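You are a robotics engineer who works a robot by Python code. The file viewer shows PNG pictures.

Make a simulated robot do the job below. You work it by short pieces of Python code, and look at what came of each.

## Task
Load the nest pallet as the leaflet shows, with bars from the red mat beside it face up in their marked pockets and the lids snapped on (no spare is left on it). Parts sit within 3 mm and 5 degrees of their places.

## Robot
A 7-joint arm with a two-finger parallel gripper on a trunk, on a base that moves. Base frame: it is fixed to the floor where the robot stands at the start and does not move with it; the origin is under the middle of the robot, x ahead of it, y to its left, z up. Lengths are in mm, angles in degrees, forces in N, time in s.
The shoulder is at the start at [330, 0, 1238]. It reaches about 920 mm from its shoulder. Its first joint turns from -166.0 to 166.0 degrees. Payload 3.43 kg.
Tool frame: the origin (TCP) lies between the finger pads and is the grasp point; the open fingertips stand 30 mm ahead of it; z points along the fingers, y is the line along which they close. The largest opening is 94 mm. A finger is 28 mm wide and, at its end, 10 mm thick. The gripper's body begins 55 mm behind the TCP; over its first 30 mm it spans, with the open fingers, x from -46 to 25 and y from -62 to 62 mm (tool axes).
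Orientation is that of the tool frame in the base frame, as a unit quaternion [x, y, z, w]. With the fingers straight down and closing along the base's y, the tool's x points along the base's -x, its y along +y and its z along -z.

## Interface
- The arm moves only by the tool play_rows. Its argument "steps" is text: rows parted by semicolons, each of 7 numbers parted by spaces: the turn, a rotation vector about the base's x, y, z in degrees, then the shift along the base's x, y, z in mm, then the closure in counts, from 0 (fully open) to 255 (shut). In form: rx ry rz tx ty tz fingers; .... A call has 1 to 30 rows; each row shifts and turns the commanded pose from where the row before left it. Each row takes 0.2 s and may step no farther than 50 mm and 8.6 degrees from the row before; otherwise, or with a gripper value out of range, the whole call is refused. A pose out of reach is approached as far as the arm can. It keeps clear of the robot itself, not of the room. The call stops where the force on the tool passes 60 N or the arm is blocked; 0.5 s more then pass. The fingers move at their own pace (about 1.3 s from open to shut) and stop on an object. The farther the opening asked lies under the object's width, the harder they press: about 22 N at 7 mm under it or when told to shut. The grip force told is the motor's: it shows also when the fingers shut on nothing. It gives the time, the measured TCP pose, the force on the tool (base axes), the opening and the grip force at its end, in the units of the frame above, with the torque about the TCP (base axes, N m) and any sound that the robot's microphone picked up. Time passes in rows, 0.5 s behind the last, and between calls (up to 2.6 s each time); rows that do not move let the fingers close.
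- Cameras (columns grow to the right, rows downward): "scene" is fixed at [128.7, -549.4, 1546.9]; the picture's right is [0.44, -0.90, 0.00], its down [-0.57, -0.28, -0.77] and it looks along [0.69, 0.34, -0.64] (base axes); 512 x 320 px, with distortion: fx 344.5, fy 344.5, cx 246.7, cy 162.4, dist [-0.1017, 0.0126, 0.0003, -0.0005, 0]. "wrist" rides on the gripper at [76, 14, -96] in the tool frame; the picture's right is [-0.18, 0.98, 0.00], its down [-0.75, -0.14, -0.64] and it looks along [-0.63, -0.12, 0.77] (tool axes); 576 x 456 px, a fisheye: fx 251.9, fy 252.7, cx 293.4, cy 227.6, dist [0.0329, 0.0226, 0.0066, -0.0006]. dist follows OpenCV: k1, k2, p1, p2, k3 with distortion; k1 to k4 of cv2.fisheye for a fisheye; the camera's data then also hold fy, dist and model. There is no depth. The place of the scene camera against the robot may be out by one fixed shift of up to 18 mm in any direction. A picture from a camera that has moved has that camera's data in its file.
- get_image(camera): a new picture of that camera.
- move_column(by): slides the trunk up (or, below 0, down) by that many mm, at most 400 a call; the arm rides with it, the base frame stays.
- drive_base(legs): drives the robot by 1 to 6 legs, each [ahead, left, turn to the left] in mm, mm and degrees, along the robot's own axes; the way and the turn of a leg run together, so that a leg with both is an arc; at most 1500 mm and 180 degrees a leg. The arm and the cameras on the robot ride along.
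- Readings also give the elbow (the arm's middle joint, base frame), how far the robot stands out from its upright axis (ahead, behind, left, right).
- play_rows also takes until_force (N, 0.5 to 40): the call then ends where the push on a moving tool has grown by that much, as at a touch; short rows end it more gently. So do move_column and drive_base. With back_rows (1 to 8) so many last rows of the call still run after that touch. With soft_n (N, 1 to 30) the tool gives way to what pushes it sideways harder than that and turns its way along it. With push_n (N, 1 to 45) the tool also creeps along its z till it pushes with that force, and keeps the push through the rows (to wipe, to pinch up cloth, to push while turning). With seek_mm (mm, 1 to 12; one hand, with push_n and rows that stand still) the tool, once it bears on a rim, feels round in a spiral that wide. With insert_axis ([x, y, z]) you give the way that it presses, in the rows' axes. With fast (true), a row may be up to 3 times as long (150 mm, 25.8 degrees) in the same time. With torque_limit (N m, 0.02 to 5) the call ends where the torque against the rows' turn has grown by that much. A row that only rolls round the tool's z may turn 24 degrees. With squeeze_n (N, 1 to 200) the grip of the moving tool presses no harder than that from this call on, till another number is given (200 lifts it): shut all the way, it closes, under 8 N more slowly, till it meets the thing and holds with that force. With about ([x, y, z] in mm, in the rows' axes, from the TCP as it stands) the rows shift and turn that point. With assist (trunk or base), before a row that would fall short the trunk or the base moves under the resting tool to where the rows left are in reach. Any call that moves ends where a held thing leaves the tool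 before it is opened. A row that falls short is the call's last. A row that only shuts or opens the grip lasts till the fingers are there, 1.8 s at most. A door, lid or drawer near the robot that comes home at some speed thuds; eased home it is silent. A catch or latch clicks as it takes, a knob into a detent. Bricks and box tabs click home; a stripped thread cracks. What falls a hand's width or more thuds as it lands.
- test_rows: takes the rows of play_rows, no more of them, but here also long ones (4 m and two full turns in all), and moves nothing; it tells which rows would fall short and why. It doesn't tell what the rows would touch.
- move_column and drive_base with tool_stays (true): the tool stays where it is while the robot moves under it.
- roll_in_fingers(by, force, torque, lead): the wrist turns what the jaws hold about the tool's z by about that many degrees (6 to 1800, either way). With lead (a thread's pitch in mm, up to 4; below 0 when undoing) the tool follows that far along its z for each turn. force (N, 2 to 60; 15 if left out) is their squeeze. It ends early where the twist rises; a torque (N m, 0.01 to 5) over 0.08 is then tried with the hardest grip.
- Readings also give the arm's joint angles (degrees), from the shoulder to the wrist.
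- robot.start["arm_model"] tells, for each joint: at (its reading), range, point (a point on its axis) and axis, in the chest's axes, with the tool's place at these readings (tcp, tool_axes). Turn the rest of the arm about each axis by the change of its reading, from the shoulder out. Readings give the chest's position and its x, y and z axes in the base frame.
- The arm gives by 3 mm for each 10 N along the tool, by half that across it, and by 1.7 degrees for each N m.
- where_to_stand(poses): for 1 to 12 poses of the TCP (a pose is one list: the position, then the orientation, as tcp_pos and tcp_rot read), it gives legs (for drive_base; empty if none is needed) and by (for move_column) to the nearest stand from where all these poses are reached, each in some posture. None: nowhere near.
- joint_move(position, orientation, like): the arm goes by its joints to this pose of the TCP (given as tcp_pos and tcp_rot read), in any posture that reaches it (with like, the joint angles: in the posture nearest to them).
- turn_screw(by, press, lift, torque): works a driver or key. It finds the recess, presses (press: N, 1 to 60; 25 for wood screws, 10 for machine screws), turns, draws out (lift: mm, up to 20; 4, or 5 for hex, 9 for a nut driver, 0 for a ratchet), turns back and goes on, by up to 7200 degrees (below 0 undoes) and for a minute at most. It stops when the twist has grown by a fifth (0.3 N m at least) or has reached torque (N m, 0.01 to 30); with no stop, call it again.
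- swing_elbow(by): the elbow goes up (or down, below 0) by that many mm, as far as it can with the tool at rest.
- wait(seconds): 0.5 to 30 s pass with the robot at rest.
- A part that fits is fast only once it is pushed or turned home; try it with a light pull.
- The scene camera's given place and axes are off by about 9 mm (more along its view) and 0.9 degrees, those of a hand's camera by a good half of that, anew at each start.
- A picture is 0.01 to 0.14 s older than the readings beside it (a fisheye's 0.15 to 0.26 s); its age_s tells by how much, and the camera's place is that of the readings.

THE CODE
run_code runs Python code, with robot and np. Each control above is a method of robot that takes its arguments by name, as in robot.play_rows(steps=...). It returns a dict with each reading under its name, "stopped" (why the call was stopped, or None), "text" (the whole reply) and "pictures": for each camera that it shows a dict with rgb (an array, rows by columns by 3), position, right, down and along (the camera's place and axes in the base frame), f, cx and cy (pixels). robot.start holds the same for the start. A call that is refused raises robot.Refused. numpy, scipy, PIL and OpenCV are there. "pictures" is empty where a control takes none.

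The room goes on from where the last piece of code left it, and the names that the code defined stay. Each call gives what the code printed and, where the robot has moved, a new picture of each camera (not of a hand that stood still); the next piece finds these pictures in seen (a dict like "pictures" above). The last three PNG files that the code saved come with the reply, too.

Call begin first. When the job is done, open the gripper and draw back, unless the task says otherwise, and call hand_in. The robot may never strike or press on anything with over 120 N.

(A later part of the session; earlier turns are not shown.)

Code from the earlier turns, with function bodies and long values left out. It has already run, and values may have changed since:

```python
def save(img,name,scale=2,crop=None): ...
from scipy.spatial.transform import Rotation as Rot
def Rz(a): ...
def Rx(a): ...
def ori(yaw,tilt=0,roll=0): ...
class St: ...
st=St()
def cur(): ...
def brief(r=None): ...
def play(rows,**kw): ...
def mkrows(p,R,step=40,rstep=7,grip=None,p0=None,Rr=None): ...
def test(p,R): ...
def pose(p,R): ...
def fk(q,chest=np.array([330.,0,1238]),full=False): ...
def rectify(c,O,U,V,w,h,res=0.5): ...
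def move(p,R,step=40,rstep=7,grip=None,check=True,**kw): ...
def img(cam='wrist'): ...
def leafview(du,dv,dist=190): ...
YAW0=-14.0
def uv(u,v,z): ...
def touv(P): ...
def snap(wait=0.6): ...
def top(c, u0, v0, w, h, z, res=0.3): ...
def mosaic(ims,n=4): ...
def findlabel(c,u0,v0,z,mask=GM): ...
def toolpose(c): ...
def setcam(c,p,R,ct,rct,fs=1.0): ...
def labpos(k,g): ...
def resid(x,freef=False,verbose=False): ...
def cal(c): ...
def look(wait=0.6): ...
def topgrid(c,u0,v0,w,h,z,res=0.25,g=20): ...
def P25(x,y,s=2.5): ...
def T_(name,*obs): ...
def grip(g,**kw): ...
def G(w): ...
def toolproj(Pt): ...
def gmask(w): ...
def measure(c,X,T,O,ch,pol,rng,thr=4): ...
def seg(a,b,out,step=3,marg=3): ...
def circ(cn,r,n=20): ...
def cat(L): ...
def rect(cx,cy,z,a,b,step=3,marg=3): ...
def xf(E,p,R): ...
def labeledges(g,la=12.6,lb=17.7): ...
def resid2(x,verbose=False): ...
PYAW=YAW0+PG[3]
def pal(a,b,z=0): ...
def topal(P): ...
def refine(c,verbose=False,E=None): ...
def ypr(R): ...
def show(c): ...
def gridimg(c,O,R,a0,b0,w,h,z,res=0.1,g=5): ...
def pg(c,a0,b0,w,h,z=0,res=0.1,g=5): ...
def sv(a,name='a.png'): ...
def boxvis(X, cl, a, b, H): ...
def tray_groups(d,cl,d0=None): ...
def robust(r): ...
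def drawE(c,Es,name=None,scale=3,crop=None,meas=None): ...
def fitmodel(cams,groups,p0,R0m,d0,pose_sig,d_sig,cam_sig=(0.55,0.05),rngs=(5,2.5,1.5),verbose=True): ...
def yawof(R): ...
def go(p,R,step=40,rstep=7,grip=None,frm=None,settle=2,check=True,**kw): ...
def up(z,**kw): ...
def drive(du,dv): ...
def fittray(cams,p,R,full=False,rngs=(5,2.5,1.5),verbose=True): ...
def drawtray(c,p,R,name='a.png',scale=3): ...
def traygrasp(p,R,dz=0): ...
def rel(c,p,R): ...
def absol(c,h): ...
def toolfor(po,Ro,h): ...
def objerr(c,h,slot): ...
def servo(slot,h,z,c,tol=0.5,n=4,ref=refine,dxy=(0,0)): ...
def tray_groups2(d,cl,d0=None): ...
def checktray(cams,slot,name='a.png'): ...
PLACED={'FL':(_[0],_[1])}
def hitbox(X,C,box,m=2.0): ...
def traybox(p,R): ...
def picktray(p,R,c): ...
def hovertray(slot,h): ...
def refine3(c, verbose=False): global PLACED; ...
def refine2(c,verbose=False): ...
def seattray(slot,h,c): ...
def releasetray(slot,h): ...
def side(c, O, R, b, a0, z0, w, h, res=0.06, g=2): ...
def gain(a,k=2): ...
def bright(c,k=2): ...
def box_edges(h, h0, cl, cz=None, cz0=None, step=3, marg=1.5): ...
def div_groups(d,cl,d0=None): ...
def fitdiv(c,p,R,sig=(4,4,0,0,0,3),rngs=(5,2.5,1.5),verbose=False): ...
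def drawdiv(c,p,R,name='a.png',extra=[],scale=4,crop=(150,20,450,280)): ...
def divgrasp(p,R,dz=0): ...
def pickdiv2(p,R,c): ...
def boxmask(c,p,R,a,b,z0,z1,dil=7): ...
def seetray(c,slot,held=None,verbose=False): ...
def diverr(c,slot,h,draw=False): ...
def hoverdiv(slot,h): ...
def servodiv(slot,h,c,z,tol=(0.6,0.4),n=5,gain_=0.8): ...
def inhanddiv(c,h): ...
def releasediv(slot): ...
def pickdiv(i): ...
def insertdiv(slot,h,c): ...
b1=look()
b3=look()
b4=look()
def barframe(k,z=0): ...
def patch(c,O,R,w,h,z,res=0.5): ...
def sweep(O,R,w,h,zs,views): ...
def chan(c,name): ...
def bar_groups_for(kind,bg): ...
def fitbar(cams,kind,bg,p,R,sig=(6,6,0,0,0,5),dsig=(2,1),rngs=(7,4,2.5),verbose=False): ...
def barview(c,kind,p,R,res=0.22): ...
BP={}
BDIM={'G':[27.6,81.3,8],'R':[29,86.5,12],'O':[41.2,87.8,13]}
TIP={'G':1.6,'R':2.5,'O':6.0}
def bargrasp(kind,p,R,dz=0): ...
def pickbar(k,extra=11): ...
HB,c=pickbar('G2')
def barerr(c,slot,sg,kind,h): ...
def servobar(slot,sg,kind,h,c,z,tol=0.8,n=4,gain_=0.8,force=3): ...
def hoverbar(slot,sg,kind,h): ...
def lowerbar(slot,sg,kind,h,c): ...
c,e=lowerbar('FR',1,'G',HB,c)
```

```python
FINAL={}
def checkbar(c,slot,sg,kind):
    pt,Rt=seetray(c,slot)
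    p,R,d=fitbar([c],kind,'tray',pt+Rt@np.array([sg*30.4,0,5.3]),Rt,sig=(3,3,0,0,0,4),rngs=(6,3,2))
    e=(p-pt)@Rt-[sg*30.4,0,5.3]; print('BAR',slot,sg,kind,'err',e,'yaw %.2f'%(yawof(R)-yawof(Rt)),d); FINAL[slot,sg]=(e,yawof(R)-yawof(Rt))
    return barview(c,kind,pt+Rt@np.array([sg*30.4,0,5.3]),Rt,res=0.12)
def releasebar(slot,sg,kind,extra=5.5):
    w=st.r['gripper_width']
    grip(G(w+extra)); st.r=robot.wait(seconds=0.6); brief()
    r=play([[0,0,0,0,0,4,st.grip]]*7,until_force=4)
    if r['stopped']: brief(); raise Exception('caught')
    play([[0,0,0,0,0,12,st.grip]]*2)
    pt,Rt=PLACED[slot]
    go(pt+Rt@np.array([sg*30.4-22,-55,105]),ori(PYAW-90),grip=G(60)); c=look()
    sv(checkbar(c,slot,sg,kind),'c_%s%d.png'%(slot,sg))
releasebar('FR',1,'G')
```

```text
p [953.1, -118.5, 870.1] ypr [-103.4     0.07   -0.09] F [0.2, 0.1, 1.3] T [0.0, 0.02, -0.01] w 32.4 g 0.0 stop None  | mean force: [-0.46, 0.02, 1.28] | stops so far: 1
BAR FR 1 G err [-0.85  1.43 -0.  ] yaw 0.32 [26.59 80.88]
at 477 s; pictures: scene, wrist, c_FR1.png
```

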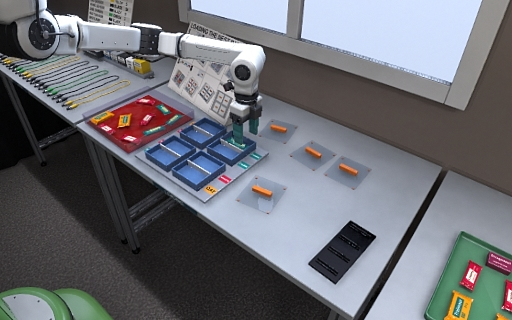

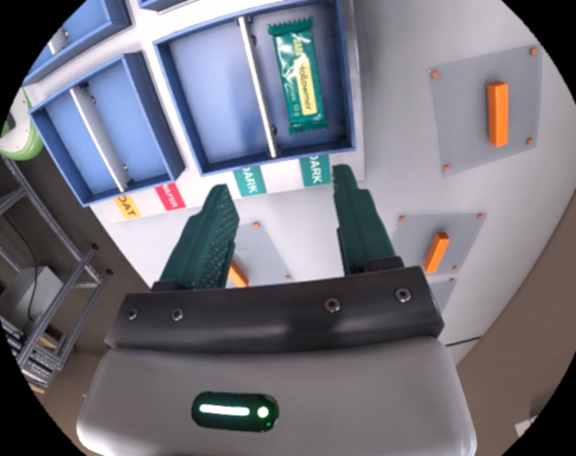

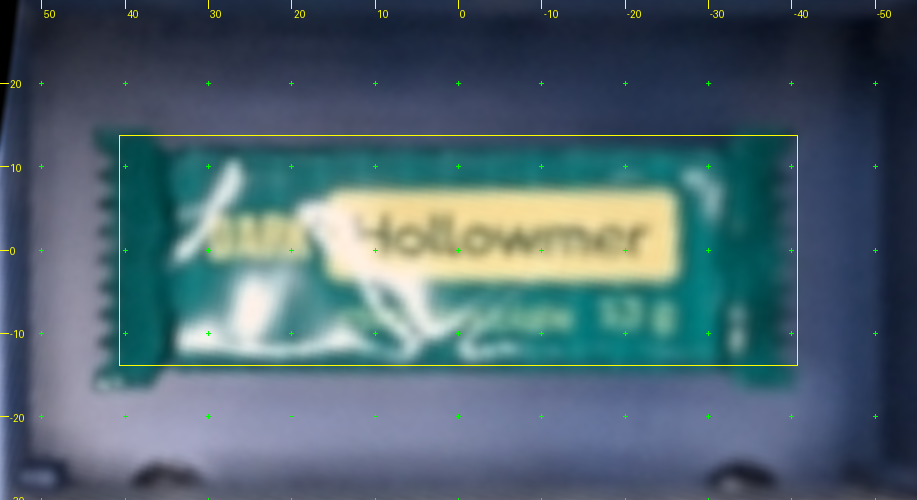

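```python
def inhandbar(c,kind,h):
    W,L,H=BDIM[kind]
    def groups(d,cl,d0=None):
        s2=np.arange(-(W/2-1),W/2-0.9,0.7)[:,None]; s2-=s2.mean(); o=np.array([0,1.,0]); t=np.array([1.,0,0])
        return [((o*(L-0.3)/2+t*s2+[0,0,H/2],np.tile(t,(len(s2),1)),np.tile(o,(len(s2),1))),kind+'tray',-1,3)]
    chan(c,kind+'tray'); p,R=absol(c,h)
    p2,R2,_,_=fitmodel([c],groups,p,R,[0],[2,2,0,0,0,0],[0],cam_sig=(0,0),rngs=(5,3),verbose=False)
    dx=(p2-p)@R[:,1]; print('in-hand length shift %.2f'%dx)
    return (np.array([h[0][0]+np.clip(dx,-2.5,2.5),-0.45,h[0][2]]),h[1])
def loadbar(k,slot,sg):
    kind=k[0]
    h,c=pickbar(k); up(935)
    c=hoverbar(slot,sg,kind,h); h=inhandbar(c,kind,h); sv(barview(c,kind,*absol(c,h),res=0.12),'d.png')
    c,e=lowerbar(slot,sg,kind,h,c)
    return h,c,e
HB,c,e=loadbar('G1','FR',-1)
if abs(e[2])<1.5 and np.hypot(e[0],e[1])<1.6: releasebar('FR',-1,'G')
```

```text
[-69.5, 73.5, 100.7, 83.2, -74.7, -77.9, 86.0]
err [-0.07  0.02 -1.  ] [-116.9    -0.14   -0.05] -26.876208939759415 [27.14 81.18] moved [-0.7   0.17  0.  ]
err [0.04 0.67 1.66] 38.5
err [ 0.31  0.94 -0.86] [-116.95    0.11    0.15]
err [-2.94 -1.56 -0.98] [-116.89    0.16    0.07]
err [ 1.48  0.06 -1.03] [-116.48   -0.23   -0.18]
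p [1042.9, 260.9, 855.4] ypr [-116.91   -0.45   -0.14] F [-0.3, 0.4, 2.3] T [0.0, -0.02, -0.02] w 38.4 g 0.0 stop stopped in row 2: the force on the tool changed by as much as was asked; the commanded pose now lies on the row's line, as far along as the tool got  | joints allow a turn about the tool's z of: [80.0, -290.0] | stops so far: 1 | stopped in row 2: the force on the tool changed by as much as was asked; the commanded pose now lies on the row's line, as far along as the tool got
err [-1.03 -0.44 -0.17] [-116.92   -0.31   -0.14]
p [1041.9, 260.4, 854.8] ypr [-116.91   -0.41    0.02] F [-0.7, 0.3, 1.1] T [0.01, 0.01, -0.01] w 26.7 g 6.8 stop None  | mean force: [-0.46, 0.01, 1.29] | stops so far: 1
p [1042.4, 260.5, 910.8] ypr [-116.91   -0.41    0.02] F [-1.1, -0.4, 0.7] T [0.01, 0.01, -0.01] w 26.7 g 6.3 stop None  | mean force: [-0.01, -0.19, -0.27] | stops so far: 1
in hand [-0.69  0.   31.78]
[-28.2, 66.9, 93.1, 97.4, -66.9, -90.1, 19.5]
in-hand length shift -0.04
bar in pocket [-1.65 -0.47 32.2 ] [-0.02  0.5   0.18] tray shift [ 0.76  0.67 -0.64]
bar in pocket [-1.23 -0.77 23.87] [-0.01 -0.15  0.14] tray shift [ 0.69  1.21 -0.39]
bar in pocket [-0.2  -0.11 22.5 ] [-0.02 -0.15  0.12] tray shift [1.82 0.76 0.39]
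bar in pocket [-0.2  -0.11 22.5 ] [-0.02 -0.15  0.12] tray shift [1.82 0.76 0.39]
bar in pocket [-0.41 -0.43  6.01] [ 0.02  0.26 -0.22] tray shift [ 1.45  1.67 -0.25]
p [895.8, -103.8, 870.9] ypr [-103.4    -0.27   -0.21] F [-0.2, -0.6, 1.1] T [-0.01, -0.01, 0.0] w 26.7 g 6.4 stop stopped in row 6: the force on the tool changed by as much as was asked; the commanded pose now lies on the row's line, as far along as the tool got  | joints allow a turn about the tool's z of: [150.0, -230.0] | stops so far: 1 | stopped in row 6: the force on the tool changed by as much as was asked; the commanded pose now lies on the row's line, as far along as the tool got
bar in pocket [ 0.23 -0.08  0.3 ] [ 0.    0.23 -0.26] tray shift [0.83 1.   0.91]
p [895.9, -103.7, 870.8] ypr [-103.23   -0.11   -0.23] F [-1.0, 0.1, 1.0] T [-0.01, 0.0, -0.01] w 32.7 g 0.1 stop None  | mean force: [-0.61, 0.34, 0.67] | stops so far: 1
BAR FR -1 G err [ 1.02  0.1  -0.  ] yaw -0.20 [26.76 81.36]
at 514 s; pictures: scene, wrist, b.png, d.png, c_FR-1.png
```

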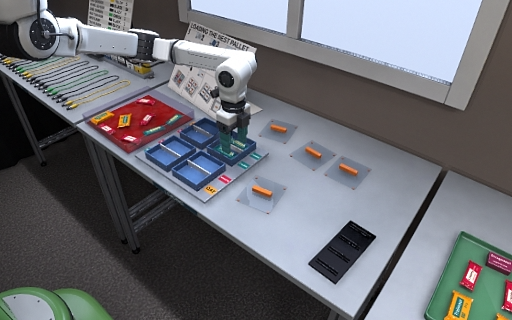

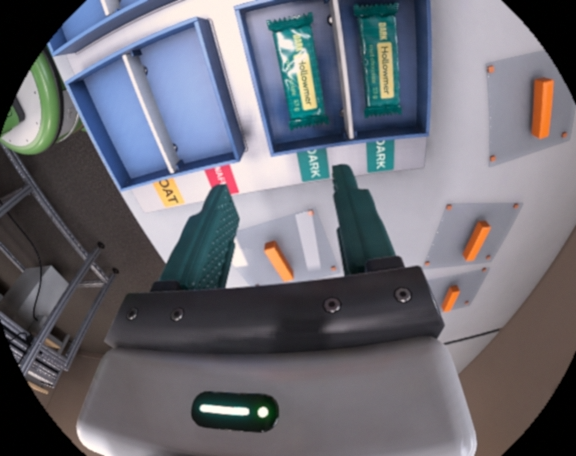

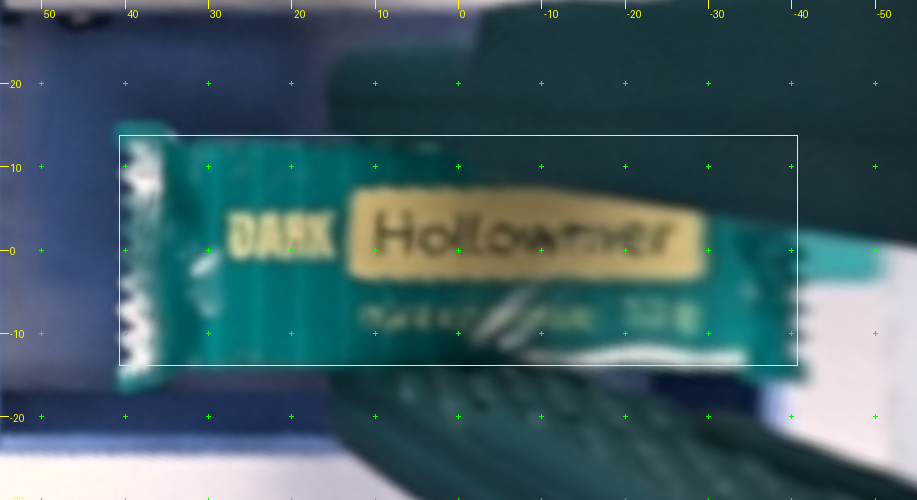

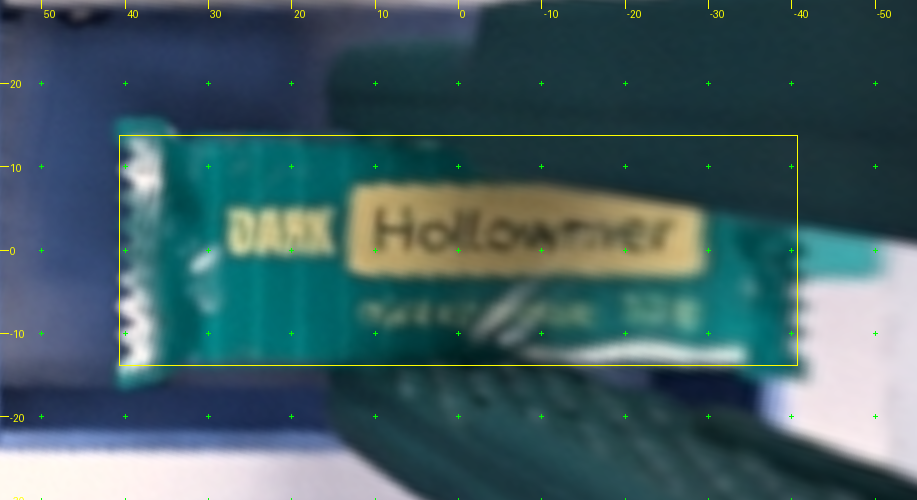

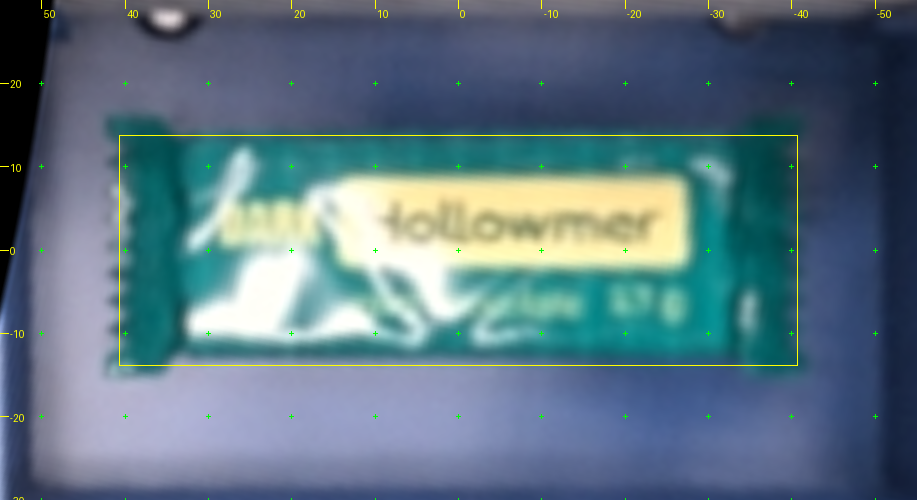

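```python
TIP={'G':2.0,'R':3.0,'O':6.5}
HB,c,e=loadbar('R1','FL',-1)
if abs(e[2])<1.5 and np.hypot(e[0],e[1])<1.6: releasebar('FL',-1,'R',extra=5)
```

```text
[-75.0, 71.3, 95.2, 71.9, -73.5, -79.4, 63.7]
err [-2.72 -3.06  0.61] [-77.02  -0.     0.12] 13.576790286672363 [26.24 87.83] moved [-0.57 -2.21  0.  ]
err [ 0.47 -0.38 -0.42] 40.5
err [-0.29  0.7   0.05] [-76.37  -0.08   0.01]
err [1.11 0.59 0.05] [-76.36  -0.08   0.06]
p [1058.3, 361.7, 856.7] ypr [-76.35  -0.16  -0.02] F [0.1, -0.5, 0.6] T [0.01, 0.01, 0.01] w 28.7 g 6.9 stop None  | mean force: [-0.43, 0.05, 1.12] | stops so far: 1
p [1057.0, 361.0, 913.0] ypr [-76.35  -0.16  -0.02] F [0.7, 0.5, -0.6] T [0.01, 0.0, -0.02] w 28.7 g 6.4 stop None  | mean force: [0.17, 0.17, -0.38] | stops so far: 1
in hand [ 0.36  0.   32.95]
[-49.0, 69.2, 98.0, 106.2, -67.6, -88.5, 30.7]
in-hand length shift 1.35
bar in pocket [-0.41  1.4  34.16] [-0.1   0.28  0.31] tray shift [ 0.3 -0.4  0.1]
bar in pocket [-1.17  0.22 23.18] [-0.15 -0.   -0.12] tray shift [ 0.33 -0.1   0.21]
bar in pocket [-0.42  0.04 23.39] [ 0.38 -0.06 -0.09] tray shift [ 0.82  0.14 -0.33]
bar in pocket [-0.42  0.04 23.39] [ 0.38 -0.06 -0.09] tray shift [ 0.82  0.14 -0.33]
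bar in pocket [0.65 0.73 6.08] [-0.12 -0.07 -0.12] tray shift [-0.39  0.24  1.28]
p [924.6, 21.8, 871.0] ypr [-103.56    0.      0.  ] F [-0.2, -0.9, 0.9] T [-0.02, 0.03, 0.0] w 28.7 g 7.0 stop stopped in row 7: the force on the tool changed by as much as was asked; the commanded pose now lies on the row's line, as far along as the tool got  | joints allow a turn about the tool's z of: [150.0, -240.0] | stops so far: 1 | stopped in row 7: the force on the tool changed by as much as was asked; the commanded pose now lies on the row's line, as far along as the tool got
bar in pocket [ 0.67  0.09 -0.04] [-0.14  0.07 -0.16] tray shift [ 0.05 -0.14 -0.36]
p [924.8, 21.8, 870.7] ypr [-103.56    0.      0.  ] F [0.1, -0.1, -0.3] T [0.03, 0.01, -0.01] w 33.7 g 0.0 stop None  | mean force: [-0.17, -0.1, -0.55] | stops so far: 1
BAR FL -1 R err [ 1.5  -0.85 -0.  ] yaw -0.70 [29.77 87.52]
at 552 s; pictures: scene, wrist, b.png, d.png, c_FL-1.png
```

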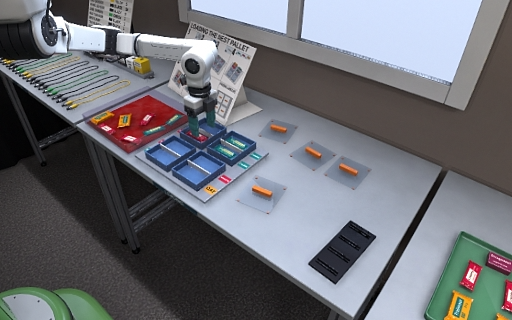

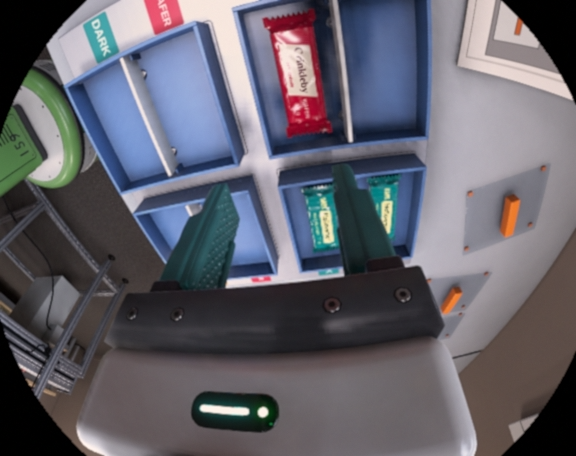

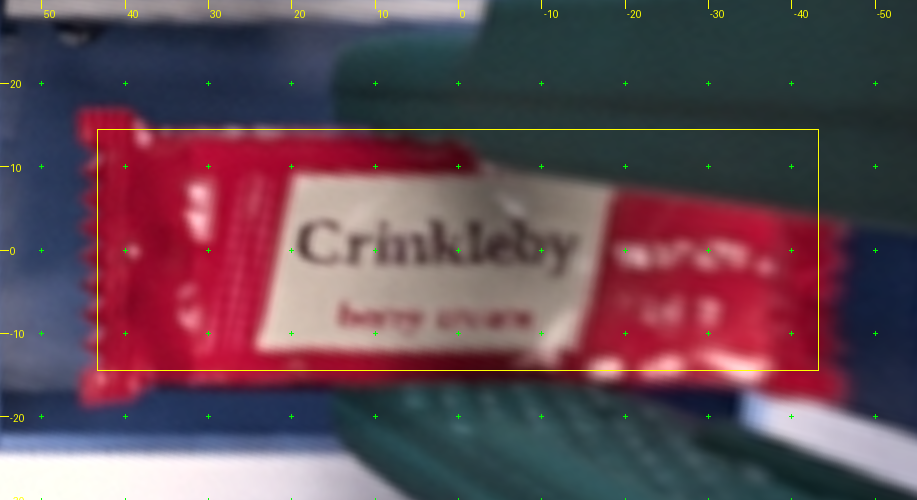

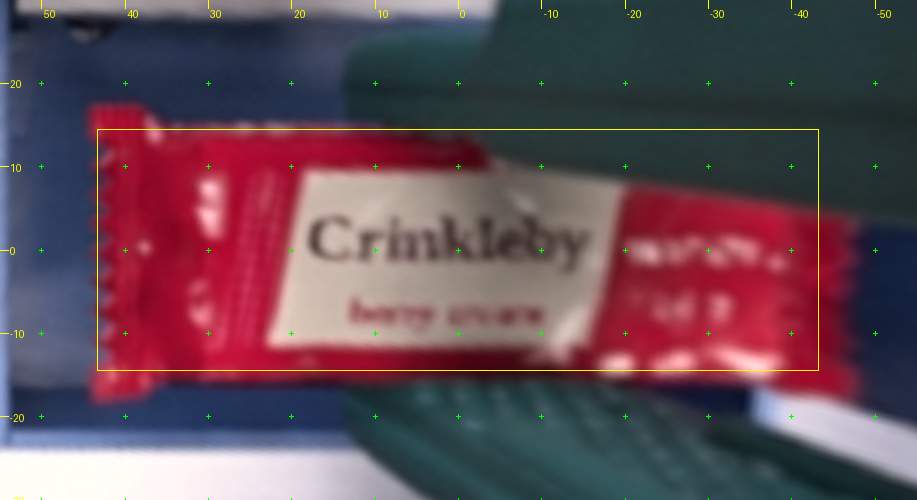

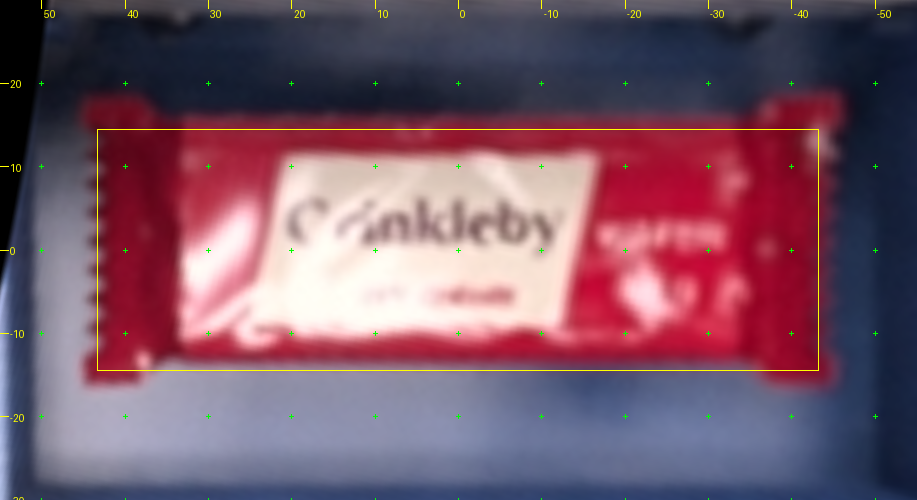

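```python
BDIM['R']=[29.5,88.0,12]
def inhandbar(c,kind,h):
    W,L,H=BDIM[kind]
    def groups(d,cl,d0=None):
        s2=np.arange(-(W/2-1),W/2-0.9,0.7)[:,None]; s2-=s2.mean(); o=np.array([0,1.,0]); t=np.array([1.,0,0])
        return [((o*(L-0.3)/2+t*s2+[0,0,H/2],np.tile(t,(len(s2),1)),np.tile(o,(len(s2),1))),kind+'tray',-1,3)]
    chan(c,kind+'tray'); p,R=absol(c,h)
    p2,R2,_,_=fitmodel([c],groups,p,R,[0],[2,2,0,0,0,0],[0],cam_sig=(0,0),rngs=(5,3),verbose=False)
    dx=(p2-p)@R[:,1]; print('in-hand length shift %.2f'%dx)
    return (np.array([h[0][0]+np.clip(dx,-2.5,2.5),0.0,h[0][2]]),h[1])
TIP['O']=5.5
HB,c=pickbar('O1'); up(935)
save(c['rgb'],'e.png',4,(150,60,420,290))
c=hoverbar('FL',1,'O',HB); HB=inhandbar(c,'O',HB); sv(barview(c,'O',*absol(c,HB),res=0.12),'d.png')
```

```text
[-91.4, 82.0, 113.6, 106.0, -74.8, -70.3, 110.4]
err [-2.4   1.16 -1.67] [-143.33   -0.03   -0.4 ] -53.16744652553648 [41.48 88.87] moved [-2.25  0.33  0.  ]
err [ 0.58 -0.86  2.33] 56.4
err [ 0.7  -0.3  -2.77] [-142.75   -0.27    0.06]
err [1.24 0.52 1.04] [-143.2    -0.01    0.02]
err [-0.74 -0.12 -0.34] [-143.2    -0.      0.06]
p [904.5, 340.5, 860.2] ypr [-143.17    0.      0.  ] F [-0.5, -0.2, 0.2] T [0.01, -0.02, -0.04] w 39.3 g 6.5 stop None  | mean force: [-0.07, 0.06, -0.03] | stops so far: 1
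p [903.0, 340.5, 915.0] ypr [-143.17    0.      0.  ] F [-0.8, -0.4, 0.0] T [-0.02, -0.04, 0.0] w 39.3 g 7.2 stop None  | mean force: [-0.1, 0.32, 0.03] | stops so far: 1
in hand [-0.66  0.   35.84]
[-43.6, 72.4, 96.1, 93.6, -72.0, -85.3, 37.9]
in-hand length shift 2.00
at 575 s; pictures: scene, wrist, e.png, b.png, d.png
```

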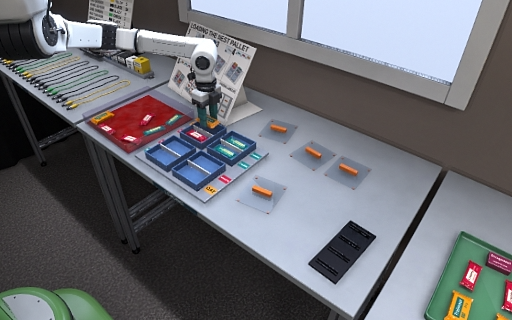

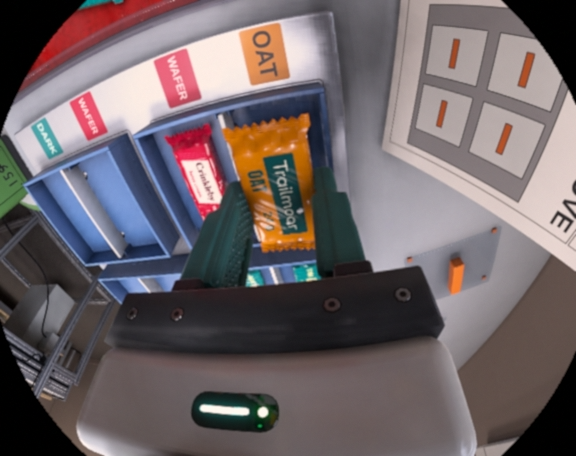

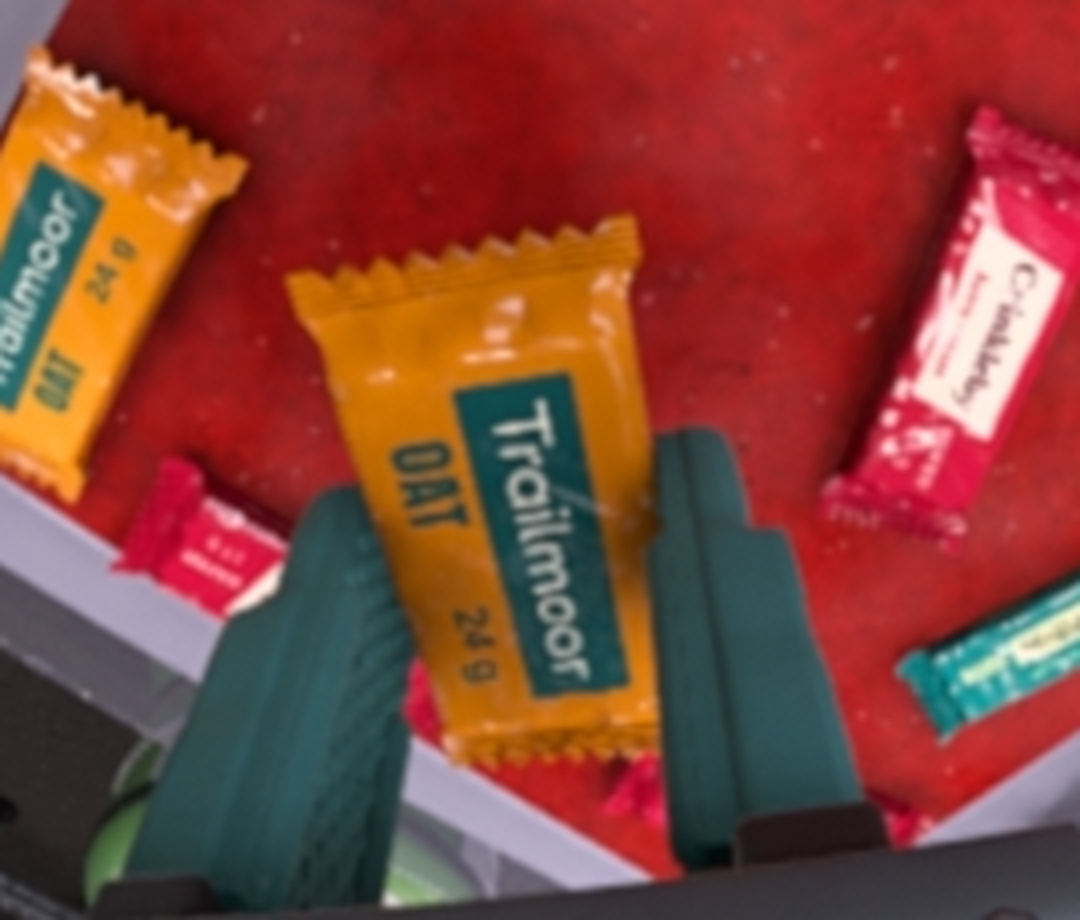

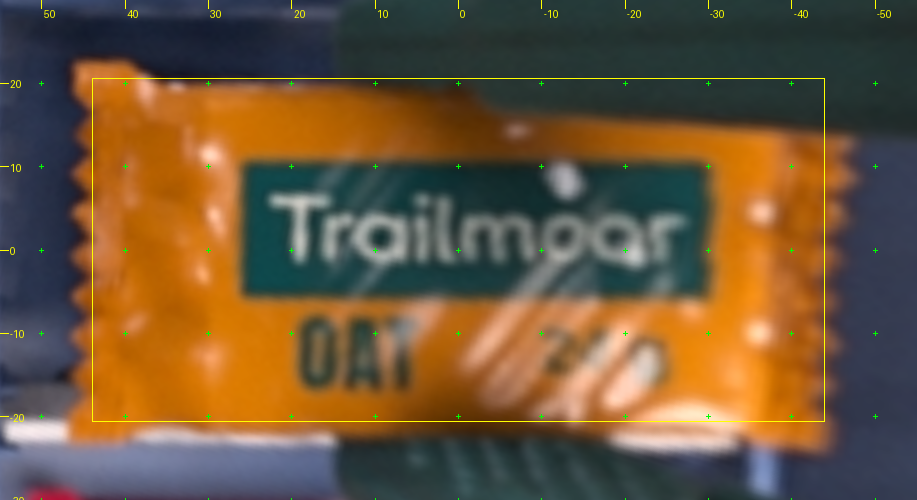

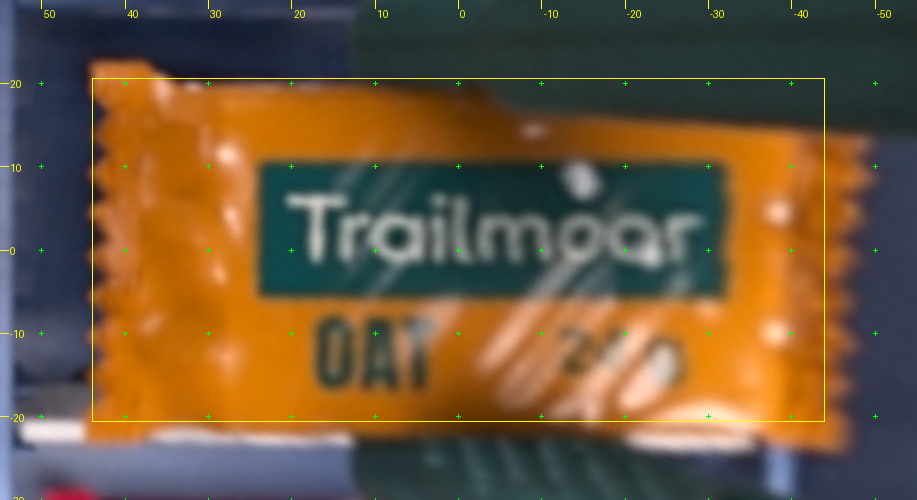

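```python
c,e=servobar('FL',1,'O',HB,c,22)
c,e=servobar('FL',1,'O',HB,c,15.5,tol=0.6,n=5,force=2)
print(st.r['wrist_force'])
```

```text
bar in pocket [-1.06  1.86 31.98] [ 0.47 -0.45  0.18] tray shift [-0.31 -0.19 -0.24]
bar in pocket [-0.26 -0.68 20.81] [0.05 0.33 0.24] tray shift [-0.34 -0.87  0.42]
bar in pocket [-0.26 -0.68 20.81] [0.05 0.33 0.24] tray shift [-0.34 -0.87  0.42]
p [983.2, 7.7, 891.7] ypr [-103.65   -0.07    0.09] F [0.1, 0.8, 0.6] T [0.01, -0.03, 0.0] w 39.3 g 6.7 stop stopped in row 3: the force on the tool changed by as much as was asked; the commanded pose now lies on the row's line, as far along as the tool got  | joints allow a turn about the tool's z of: [130.0, -240.0] | stops so far: 1 | stopped in row 3: the force on the tool changed by as much as was asked; the commanded pose now lies on the row's line, as far along as the tool got
bar in pocket [-0.06 -0.25 16.52] [-0.07 -0.05 -0.11] tray shift [-0.01 -0.62  0.61]
[0.6, -0.2, -0.1]
at 578 s; pictures: scene, wrist
```

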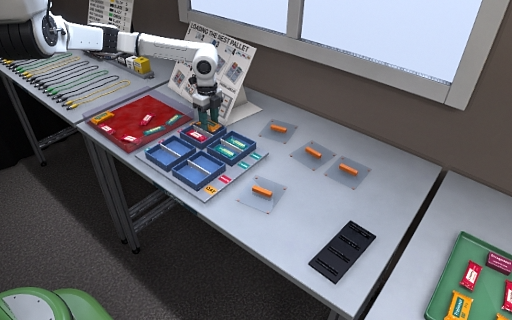

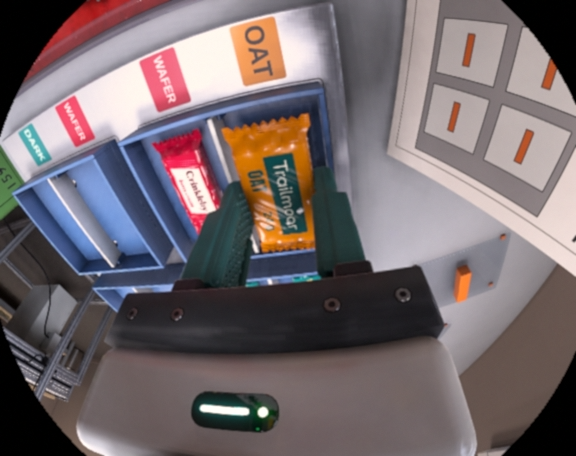

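```python
releasebar('FL',1,'O',extra=6)
```

```text
p [983.5, 7.6, 891.5] ypr [-103.65   -0.18   -0.14] F [1.1, 0.6, 0.1] T [-0.03, -0.01, 0.03] w 45.4 g 0.1 stop None  | mean force: [-0.32, -0.3, 0.13] | stops so far: 1
BAR FL 1 O err [ 0.38 -0.86 -0.  ] yaw -0.15 [41.97 87.92]
at 584 s; pictures: scene, wrist, c_FL1.png
```

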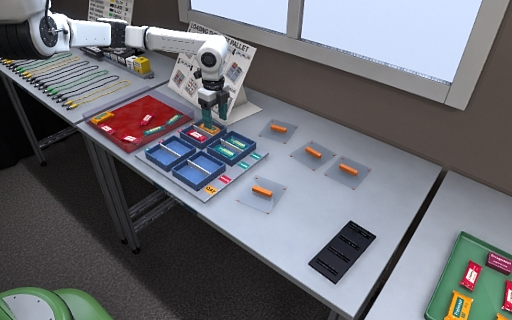

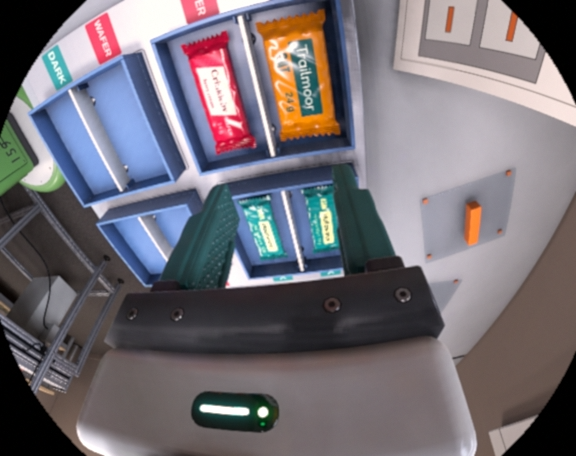

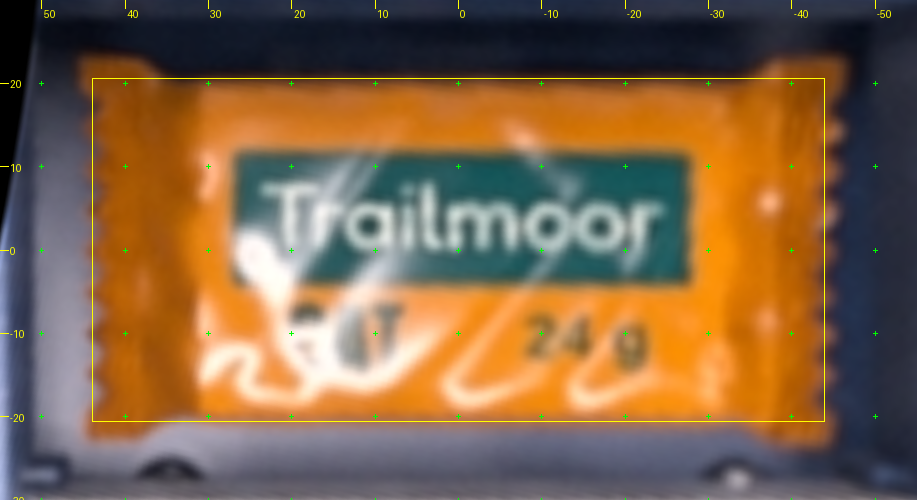

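```python
go(uv(860,400,950),ori(YAW0-120))
HB,c,e=loadbar('R2','NL',1)
if abs(e[2])<1.5 and np.hypot(e[0],e[1])<1.6: releasebar('NL',1,'R',extra=5)
```

```text
[-79.8, 78.5, 110.1, 102.1, -74.1, -73.2, 126.2]
err [-1.31  2.26  1.16] [-166.81   -0.16    0.11] -76.92444410466965 [29.43 87.79] moved [-1.54  2.74  0.  ]
err [ 0.38  0.12 -0.54] 40.4
err [-0.57  0.95 -0.76] [-166.79   -0.32    0.04]
err [-1.54 -0.1   0.4 ] [-167.3     0.23   -0.03]
p [948.3, 272.3, 856.4] ypr [-167.37    0.24   -0.09] F [0.2, 0.6, 0.4] T [0.05, 0.02, 0.0] w 28.3 g 6.9 stop None  | mean force: [0.3, -0.07, 0.96] | stops so far: 1
p [948.7, 269.9, 912.5] ypr [-167.37    0.13   -0.1 ] F [-0.9, 0.9, -0.6] T [-0.01, 0.03, 0.03] w 28.3 g 5.9 stop None  | mean force: [-0.42, -0.15, -0.25] | stops so far: 1
in hand [-1.66  0.   32.6 ]
[-57.9, 62.6, 100.6, 122.9, -61.2, -96.7, 23.4]
in-hand length shift 1.91
bar in pocket [ 2.71  1.97 35.01] [-0.2   0.19 -0.17] tray shift [-1.52  0.52  0.24]
bar in pocket [ 0.5  -2.07 21.4 ] [ 0.22 -0.19  0.35] tray shift [-1.36  0.62  0.24]
bar in pocket [ 0.16  0.46 23.15] [ 0.22 -0.19 -0.43] tray shift [-1.69  1.02 -0.74]
bar in pocket [ 0.16  0.46 23.15] [ 0.22 -0.19 -0.43] tray shift [-1.69  1.02 -0.74]
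bar in pocket [1.84 0.92 4.69] [-0.28  0.11 -0.07] tray shift [-1.22  0.76  0.54]
bar in pocket [ 0.24 -0.48  5.07] [-0.27  0.13 -0.04] tray shift [-1.38  0.7   1.04]
p [839.0, 42.9, 871.9] ypr [-103.81    0.12   -0.34] F [-0.7, 0.4, 1.5] T [0.02, 0.01, -0.02] w 28.3 g 6.5 stop stopped in row 7: the force on the tool changed by as much as was asked; the commanded pose now lies on the row's line, as far along as the tool got  | joints allow a turn about the tool's z of: [170.0, -230.0] | stops so far: 1 | stopped in row 7: the force on the tool changed by as much as was asked; the commanded pose now lies on the row's line, as far along as the tool got
bar in pocket [ 0.31 -0.75  0.63] [-0.23  0.04 -0.01] tray shift [-1.21  0.46  0.5 ]
p [839.3, 42.6, 872.8] ypr [-103.81    0.12   -0.34] F [-0.4, -0.6, -0.1] T [0.01, -0.01, -0.01] w 33.2 g 0.2 stop None  | mean force: [-0.06, 0.13, 0.17] | stops so far: 1
BAR NL 1 R err [ 0.09 -1.59 -0.  ] yaw -0.51 [29.4  87.93]
at 621 s; pictures: scene, wrist, b.png, d.png, c_NL1.png
```

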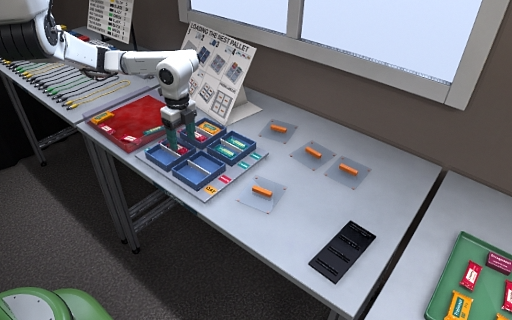

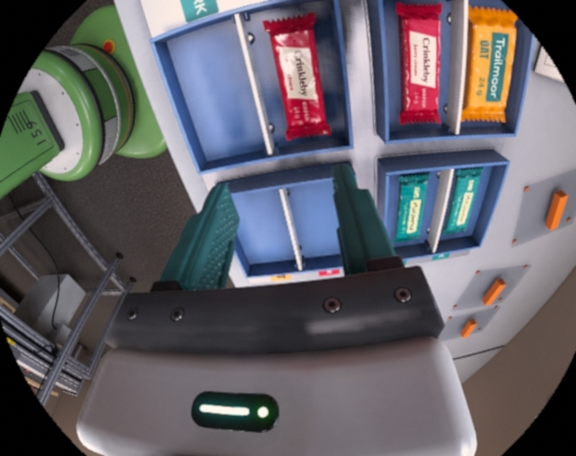

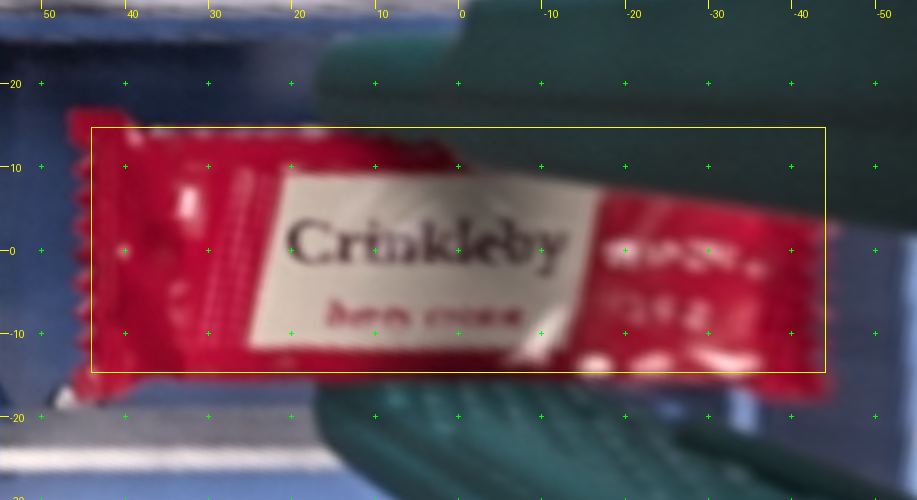

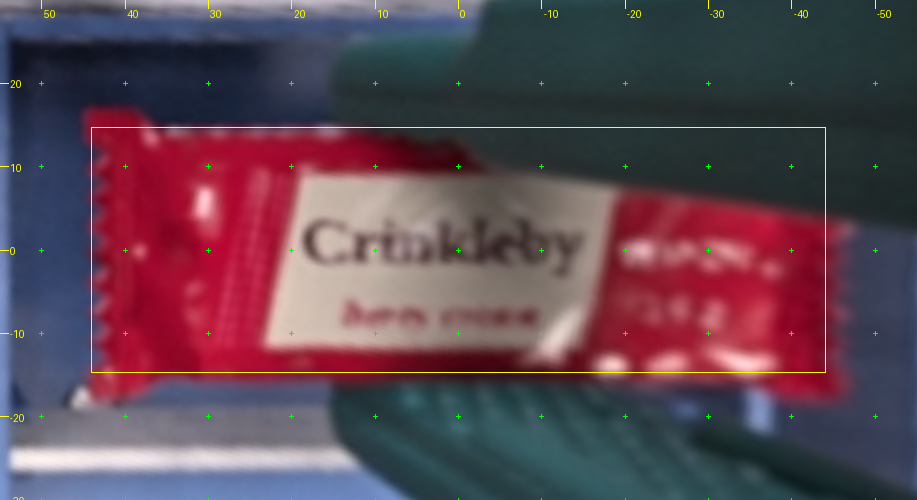

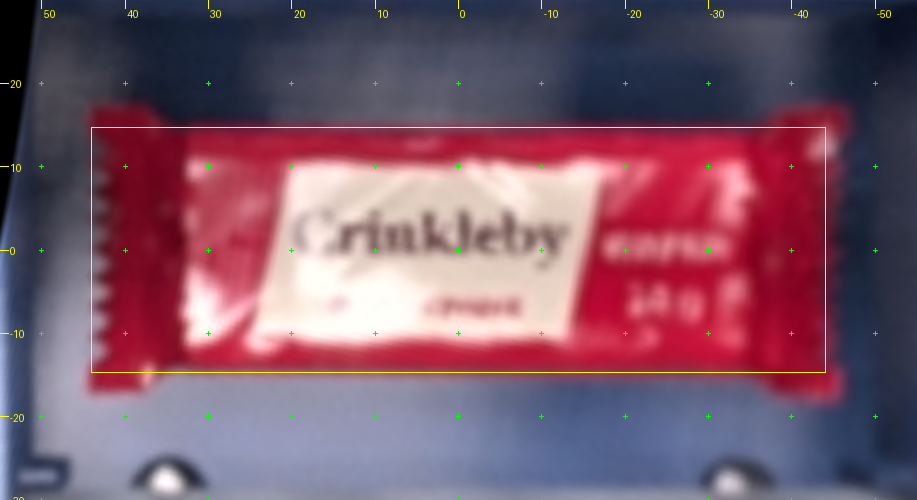

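```python
_inhandbar0=inhandbar
def inhandbar(c,kind,h):
    h=_inhandbar0(c,kind,h); return (h[0]-np.array([{'G':0.0,'R':0.8,'O':0.6}[kind],0,0]),h[1])
HB,c,e=loadbar('G4','NL',-1)
if abs(e[2])<1.5 and np.hypot(e[0],e[1])<1.3: releasebar('NL',-1,'G')
```

```text
[-83.0, 57.3, 97.9, 112.8, -56.9, -96.2, -16.5]
err [-2.25 -0.8   0.52] [-27.8    0.3    0.14] 62.285010182925376 [27.09 80.67] moved [0.78 0.44 0.  ]
err [-0.09  0.4   0.37] 38.5
err [-1.36  0.23 -1.48] [-27.86  -0.29   0.13]
err [ 0.93 -0.68 -0.15] [-27.86  -0.27   0.19]
p [907.3, 200.8, 857.4] ypr [-27.88  -0.03  -0.11] F [-0.3, 0.1, 1.1] T [-0.02, 0.02, 0.0] w 26.6 g 6.3 stop None  | mean force: [-0.27, 0.0, 0.83] | stops so far: 1
p [905.0, 201.3, 912.2] ypr [-27.88  -0.03  -0.11] F [0.5, 0.6, 0.1] T [0.0, 0.01, 0.0] w 26.6 g 6.8 stop None  | mean force: [-0.09, 0.06, 0.09] | stops so far: 1
in hand [-0.99  0.   32.16]
[-60.0, 63.1, 106.1, 132.8, -59.3, -97.2, 14.6]
in-hand length shift -0.01
bar in pocket [ 1.85 -0.28 30.27] [0.23 0.38 0.06] tray shift [-1.06 -0.1   0.62]
bar in pocket [ 1.61 -0.46 23.88] [-0.26  0.    0.41] tray shift [-0.35  1.23  0.52]
bar in pocket [ 0.42 -0.29 22.52] [-0.27  0.08 -0.32] tray shift [-0.92  0.21  0.95]
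bar in pocket [ 0.42 -0.29 22.52] [-0.27  0.08 -0.32] tray shift [-0.92  0.21  0.95]
bar in pocket [-0.91 -0.02  5.3 ] [ 0.17 -0.26 -0.06] tray shift [-1.38  1.1   1.16]
bar in pocket [ 0.6  -0.04  4.99] [0.18 0.08 0.33] tray shift [-1.56  0.16  0.46]
p [780.3, 58.0, 871.4] ypr [-103.24    0.32   -0.04] F [-0.2, 0.7, 1.5] T [-0.02, 0.01, -0.02] w 26.6 g 6.2 stop stopped in row 7: the force on the tool changed by as much as was asked; the commanded pose now lies on the row's line, as far along as the tool got  | joints allow a turn about the tool's z of: [190.0, -220.0] | stops so far: 1 | stopped in row 7: the force on the tool changed by as much as was asked; the commanded pose now lies on the row's line, as far along as the tool got
bar in pocket [-0.76 -0.96  0.7 ] [0.12 0.07 0.15] tray shift [-1.03  0.99  0.21]
p [779.8, 57.8, 871.1] ypr [-103.24    0.32   -0.04] F [-1.4, -0.3, 0.0] T [-0.01, 0.0, 0.02] w 32.7 g 0.0 stop None  | mean force: [0.09, 0.35, 0.16] | stops so far: 1
BAR NL -1 G err [-1.2   0.01  0.  ] yaw 0.33 [27.02 81.13]
at 658 s; pictures: scene, wrist, b.png, d.png, c_NL-1.png
```

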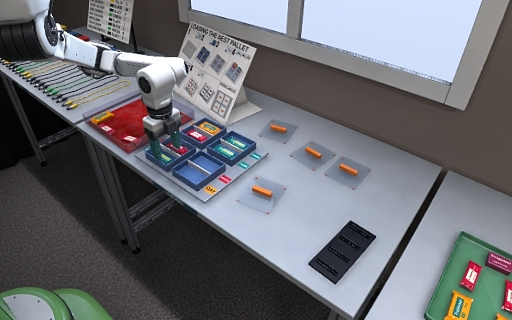

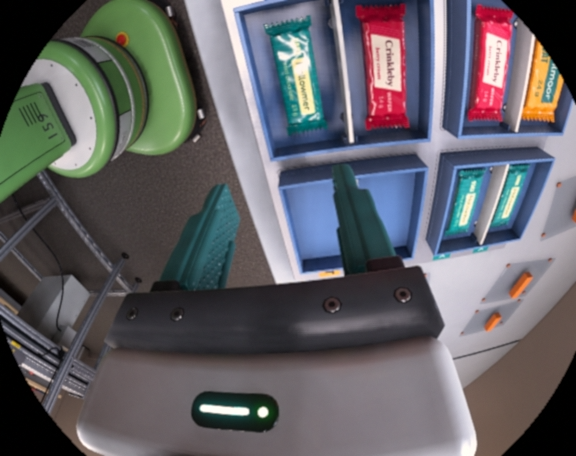

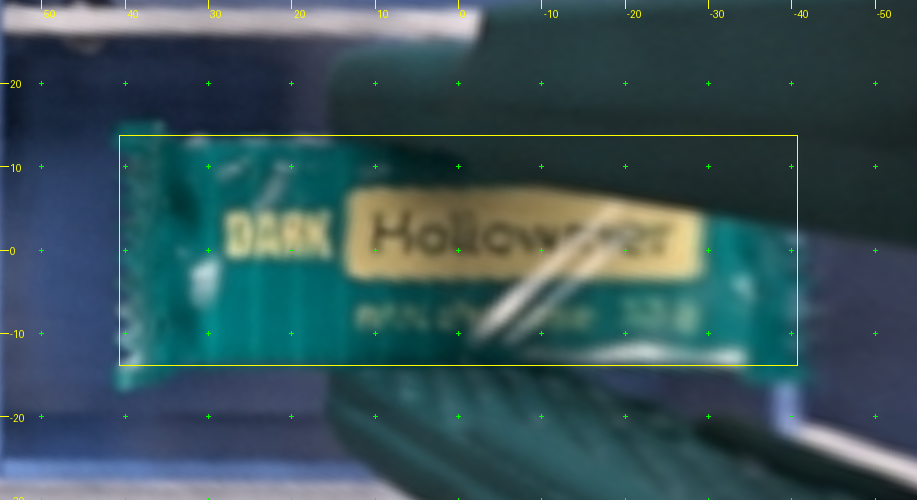

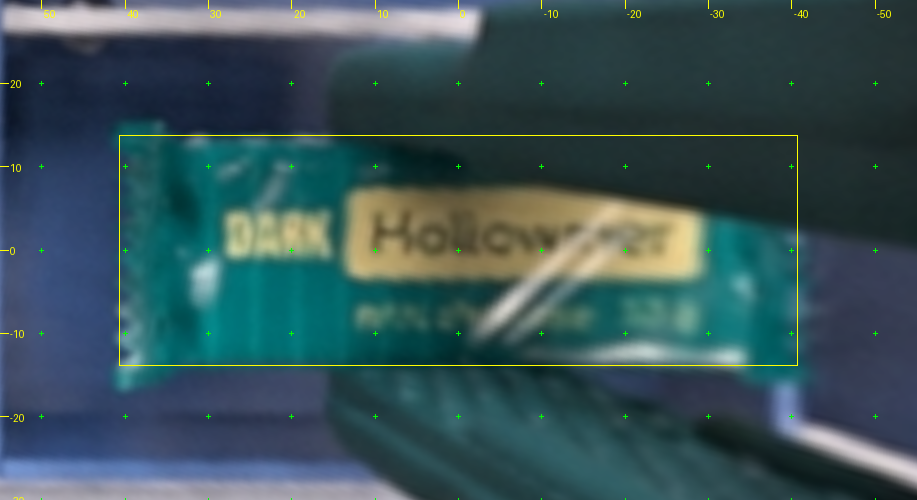

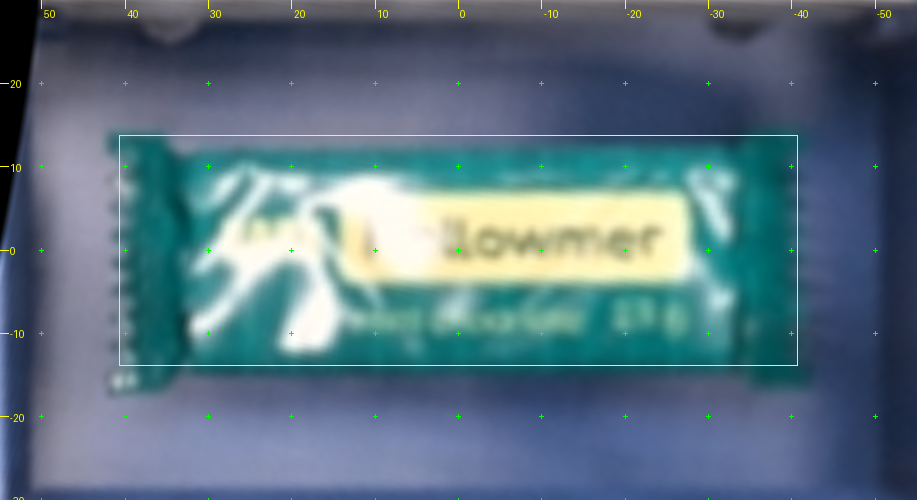

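```python
HB,c,e=loadbar('R3','NR',1)
if abs(e[2])<1.5 and np.hypot(e[0],e[1])<1.5:
    releasebar('NR',1,'R',extra=5)
    go(uv(800,450,960),ori(YAW0-40),grip=0)
    go(uv(800,652,930),ori(YAW0),grip=0); w1=look(); print(st.r['joint angles'],touv(w1['position']))
    p,R,d=fitbar([w1],'O','mat',*BP['O2'],sig=(2,2,0,0,0,1),rngs=(4,2.5)); print(touv(p),yawof(R)-YAW0)
    topgrid(w1,750,630,140,150,830,0.14,10).save('a.png')
```

```text
[-90.5, 75.3, 115.6, 126.6, -62.7, -79.3, 30.8]
err [ 1.21  0.21 -1.1 ] [-86.78  -0.06  -0.13] 3.034256863030048 [29.61 86.92] moved [ 2.06 -0.07  0.  ]
err [-1.02  0.84  1.72] 45.6
err [1.68 0.84 1.12] [-86.81  -0.     0.18]
err [-0.07 -1.01 -2.  ] [-87.07  -0.19  -0.16]
err [-1.17 -0.37  0.47] [-87.05  -0.17  -0.17]
p [823.8, 232.7, 857.3] ypr [-87.08  -0.     0.16] F [-0.2, 0.1, 0.5] T [0.03, 0.02, 0.03] w 28.6 g 6.3 stop None  | mean force: [-0.14, 0.22, -0.2] | stops so far: 1
p [824.2, 232.4, 912.0] ypr [-87.08  -0.     0.16] F [-0.7, -0.5, -0.3] T [-0.04, 0.0, 0.01] w 28.6 g 6.5 stop None  | mean force: [0.22, -0.34, -0.16] | stops so far: 1
in hand [-0.22  0.   32.54]
[-30.9, 62.8, 95.4, 113.1, -63.2, -95.9, 7.3]
in-hand length shift -0.68
bar in pocket [-0.67 -0.96 33.72] [ 0.02 -0.19  0.25] tray shift [-0.66  0.6   0.39]
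bar in pocket [ 0.44  1.12 23.18] [-0.02  0.21 -0.02] tray shift [-0.91  1.5   0.13]
bar in pocket [-0.32  0.24 23.64] [-0.01  0.26 -0.03] tray shift [-0.9   0.88  0.34]
bar in pocket [-0.32  0.24 23.64] [-0.01  0.26 -0.03] tray shift [-0.9   0.88  0.34]
bar in pocket [-0.79  0.5   3.72] [-0.03 -0.21  0.24] tray shift [-0.22  0.87  0.64]
p [809.1, -82.0, 871.3] ypr [-103.49    0.18    0.14] F [-0.2, 1.0, 0.5] T [-0.07, -0.02, 0.04] w 28.6 g 6.2 stop stopped in row 5: the force on the tool changed by as much as was asked; the commanded pose now lies on the row's line, as far along as the tool got  | joints allow a turn about the tool's z of: [180.0, -210.0] | stops so far: 1 | stopped in row 5: the force on the tool changed by as much as was asked; the commanded pose now lies on the row's line, as far along as the tool got
bar in pocket [-0.71 -0.14 -0.16] [-0.   -0.24  0.15] tray shift [-0.6   0.38  0.58]
p [809.2, -82.0, 870.9] ypr [-103.49    0.18    0.14] F [-0.2, 0.4, 0.4] T [-0.01, -0.02, -0.03] w 33.6 g 0.1 stop None  | mean force: [0.0, 0.13, -0.16] | stops so far: 1
BAR NR 1 R err [-0.94  0.49 -0.  ] yaw -0.31 [28.99 87.8 ]
[-99.5, 69.2, 94.8, 92.8, -69.2, -86.5, 5.1] [ 723.86  675.18 1027.47]
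[750.66 636.9  824.  ] 92.92619203621732
at 698 s; pictures: scene, wrist, d.png, c_NR1.png, a.png
```

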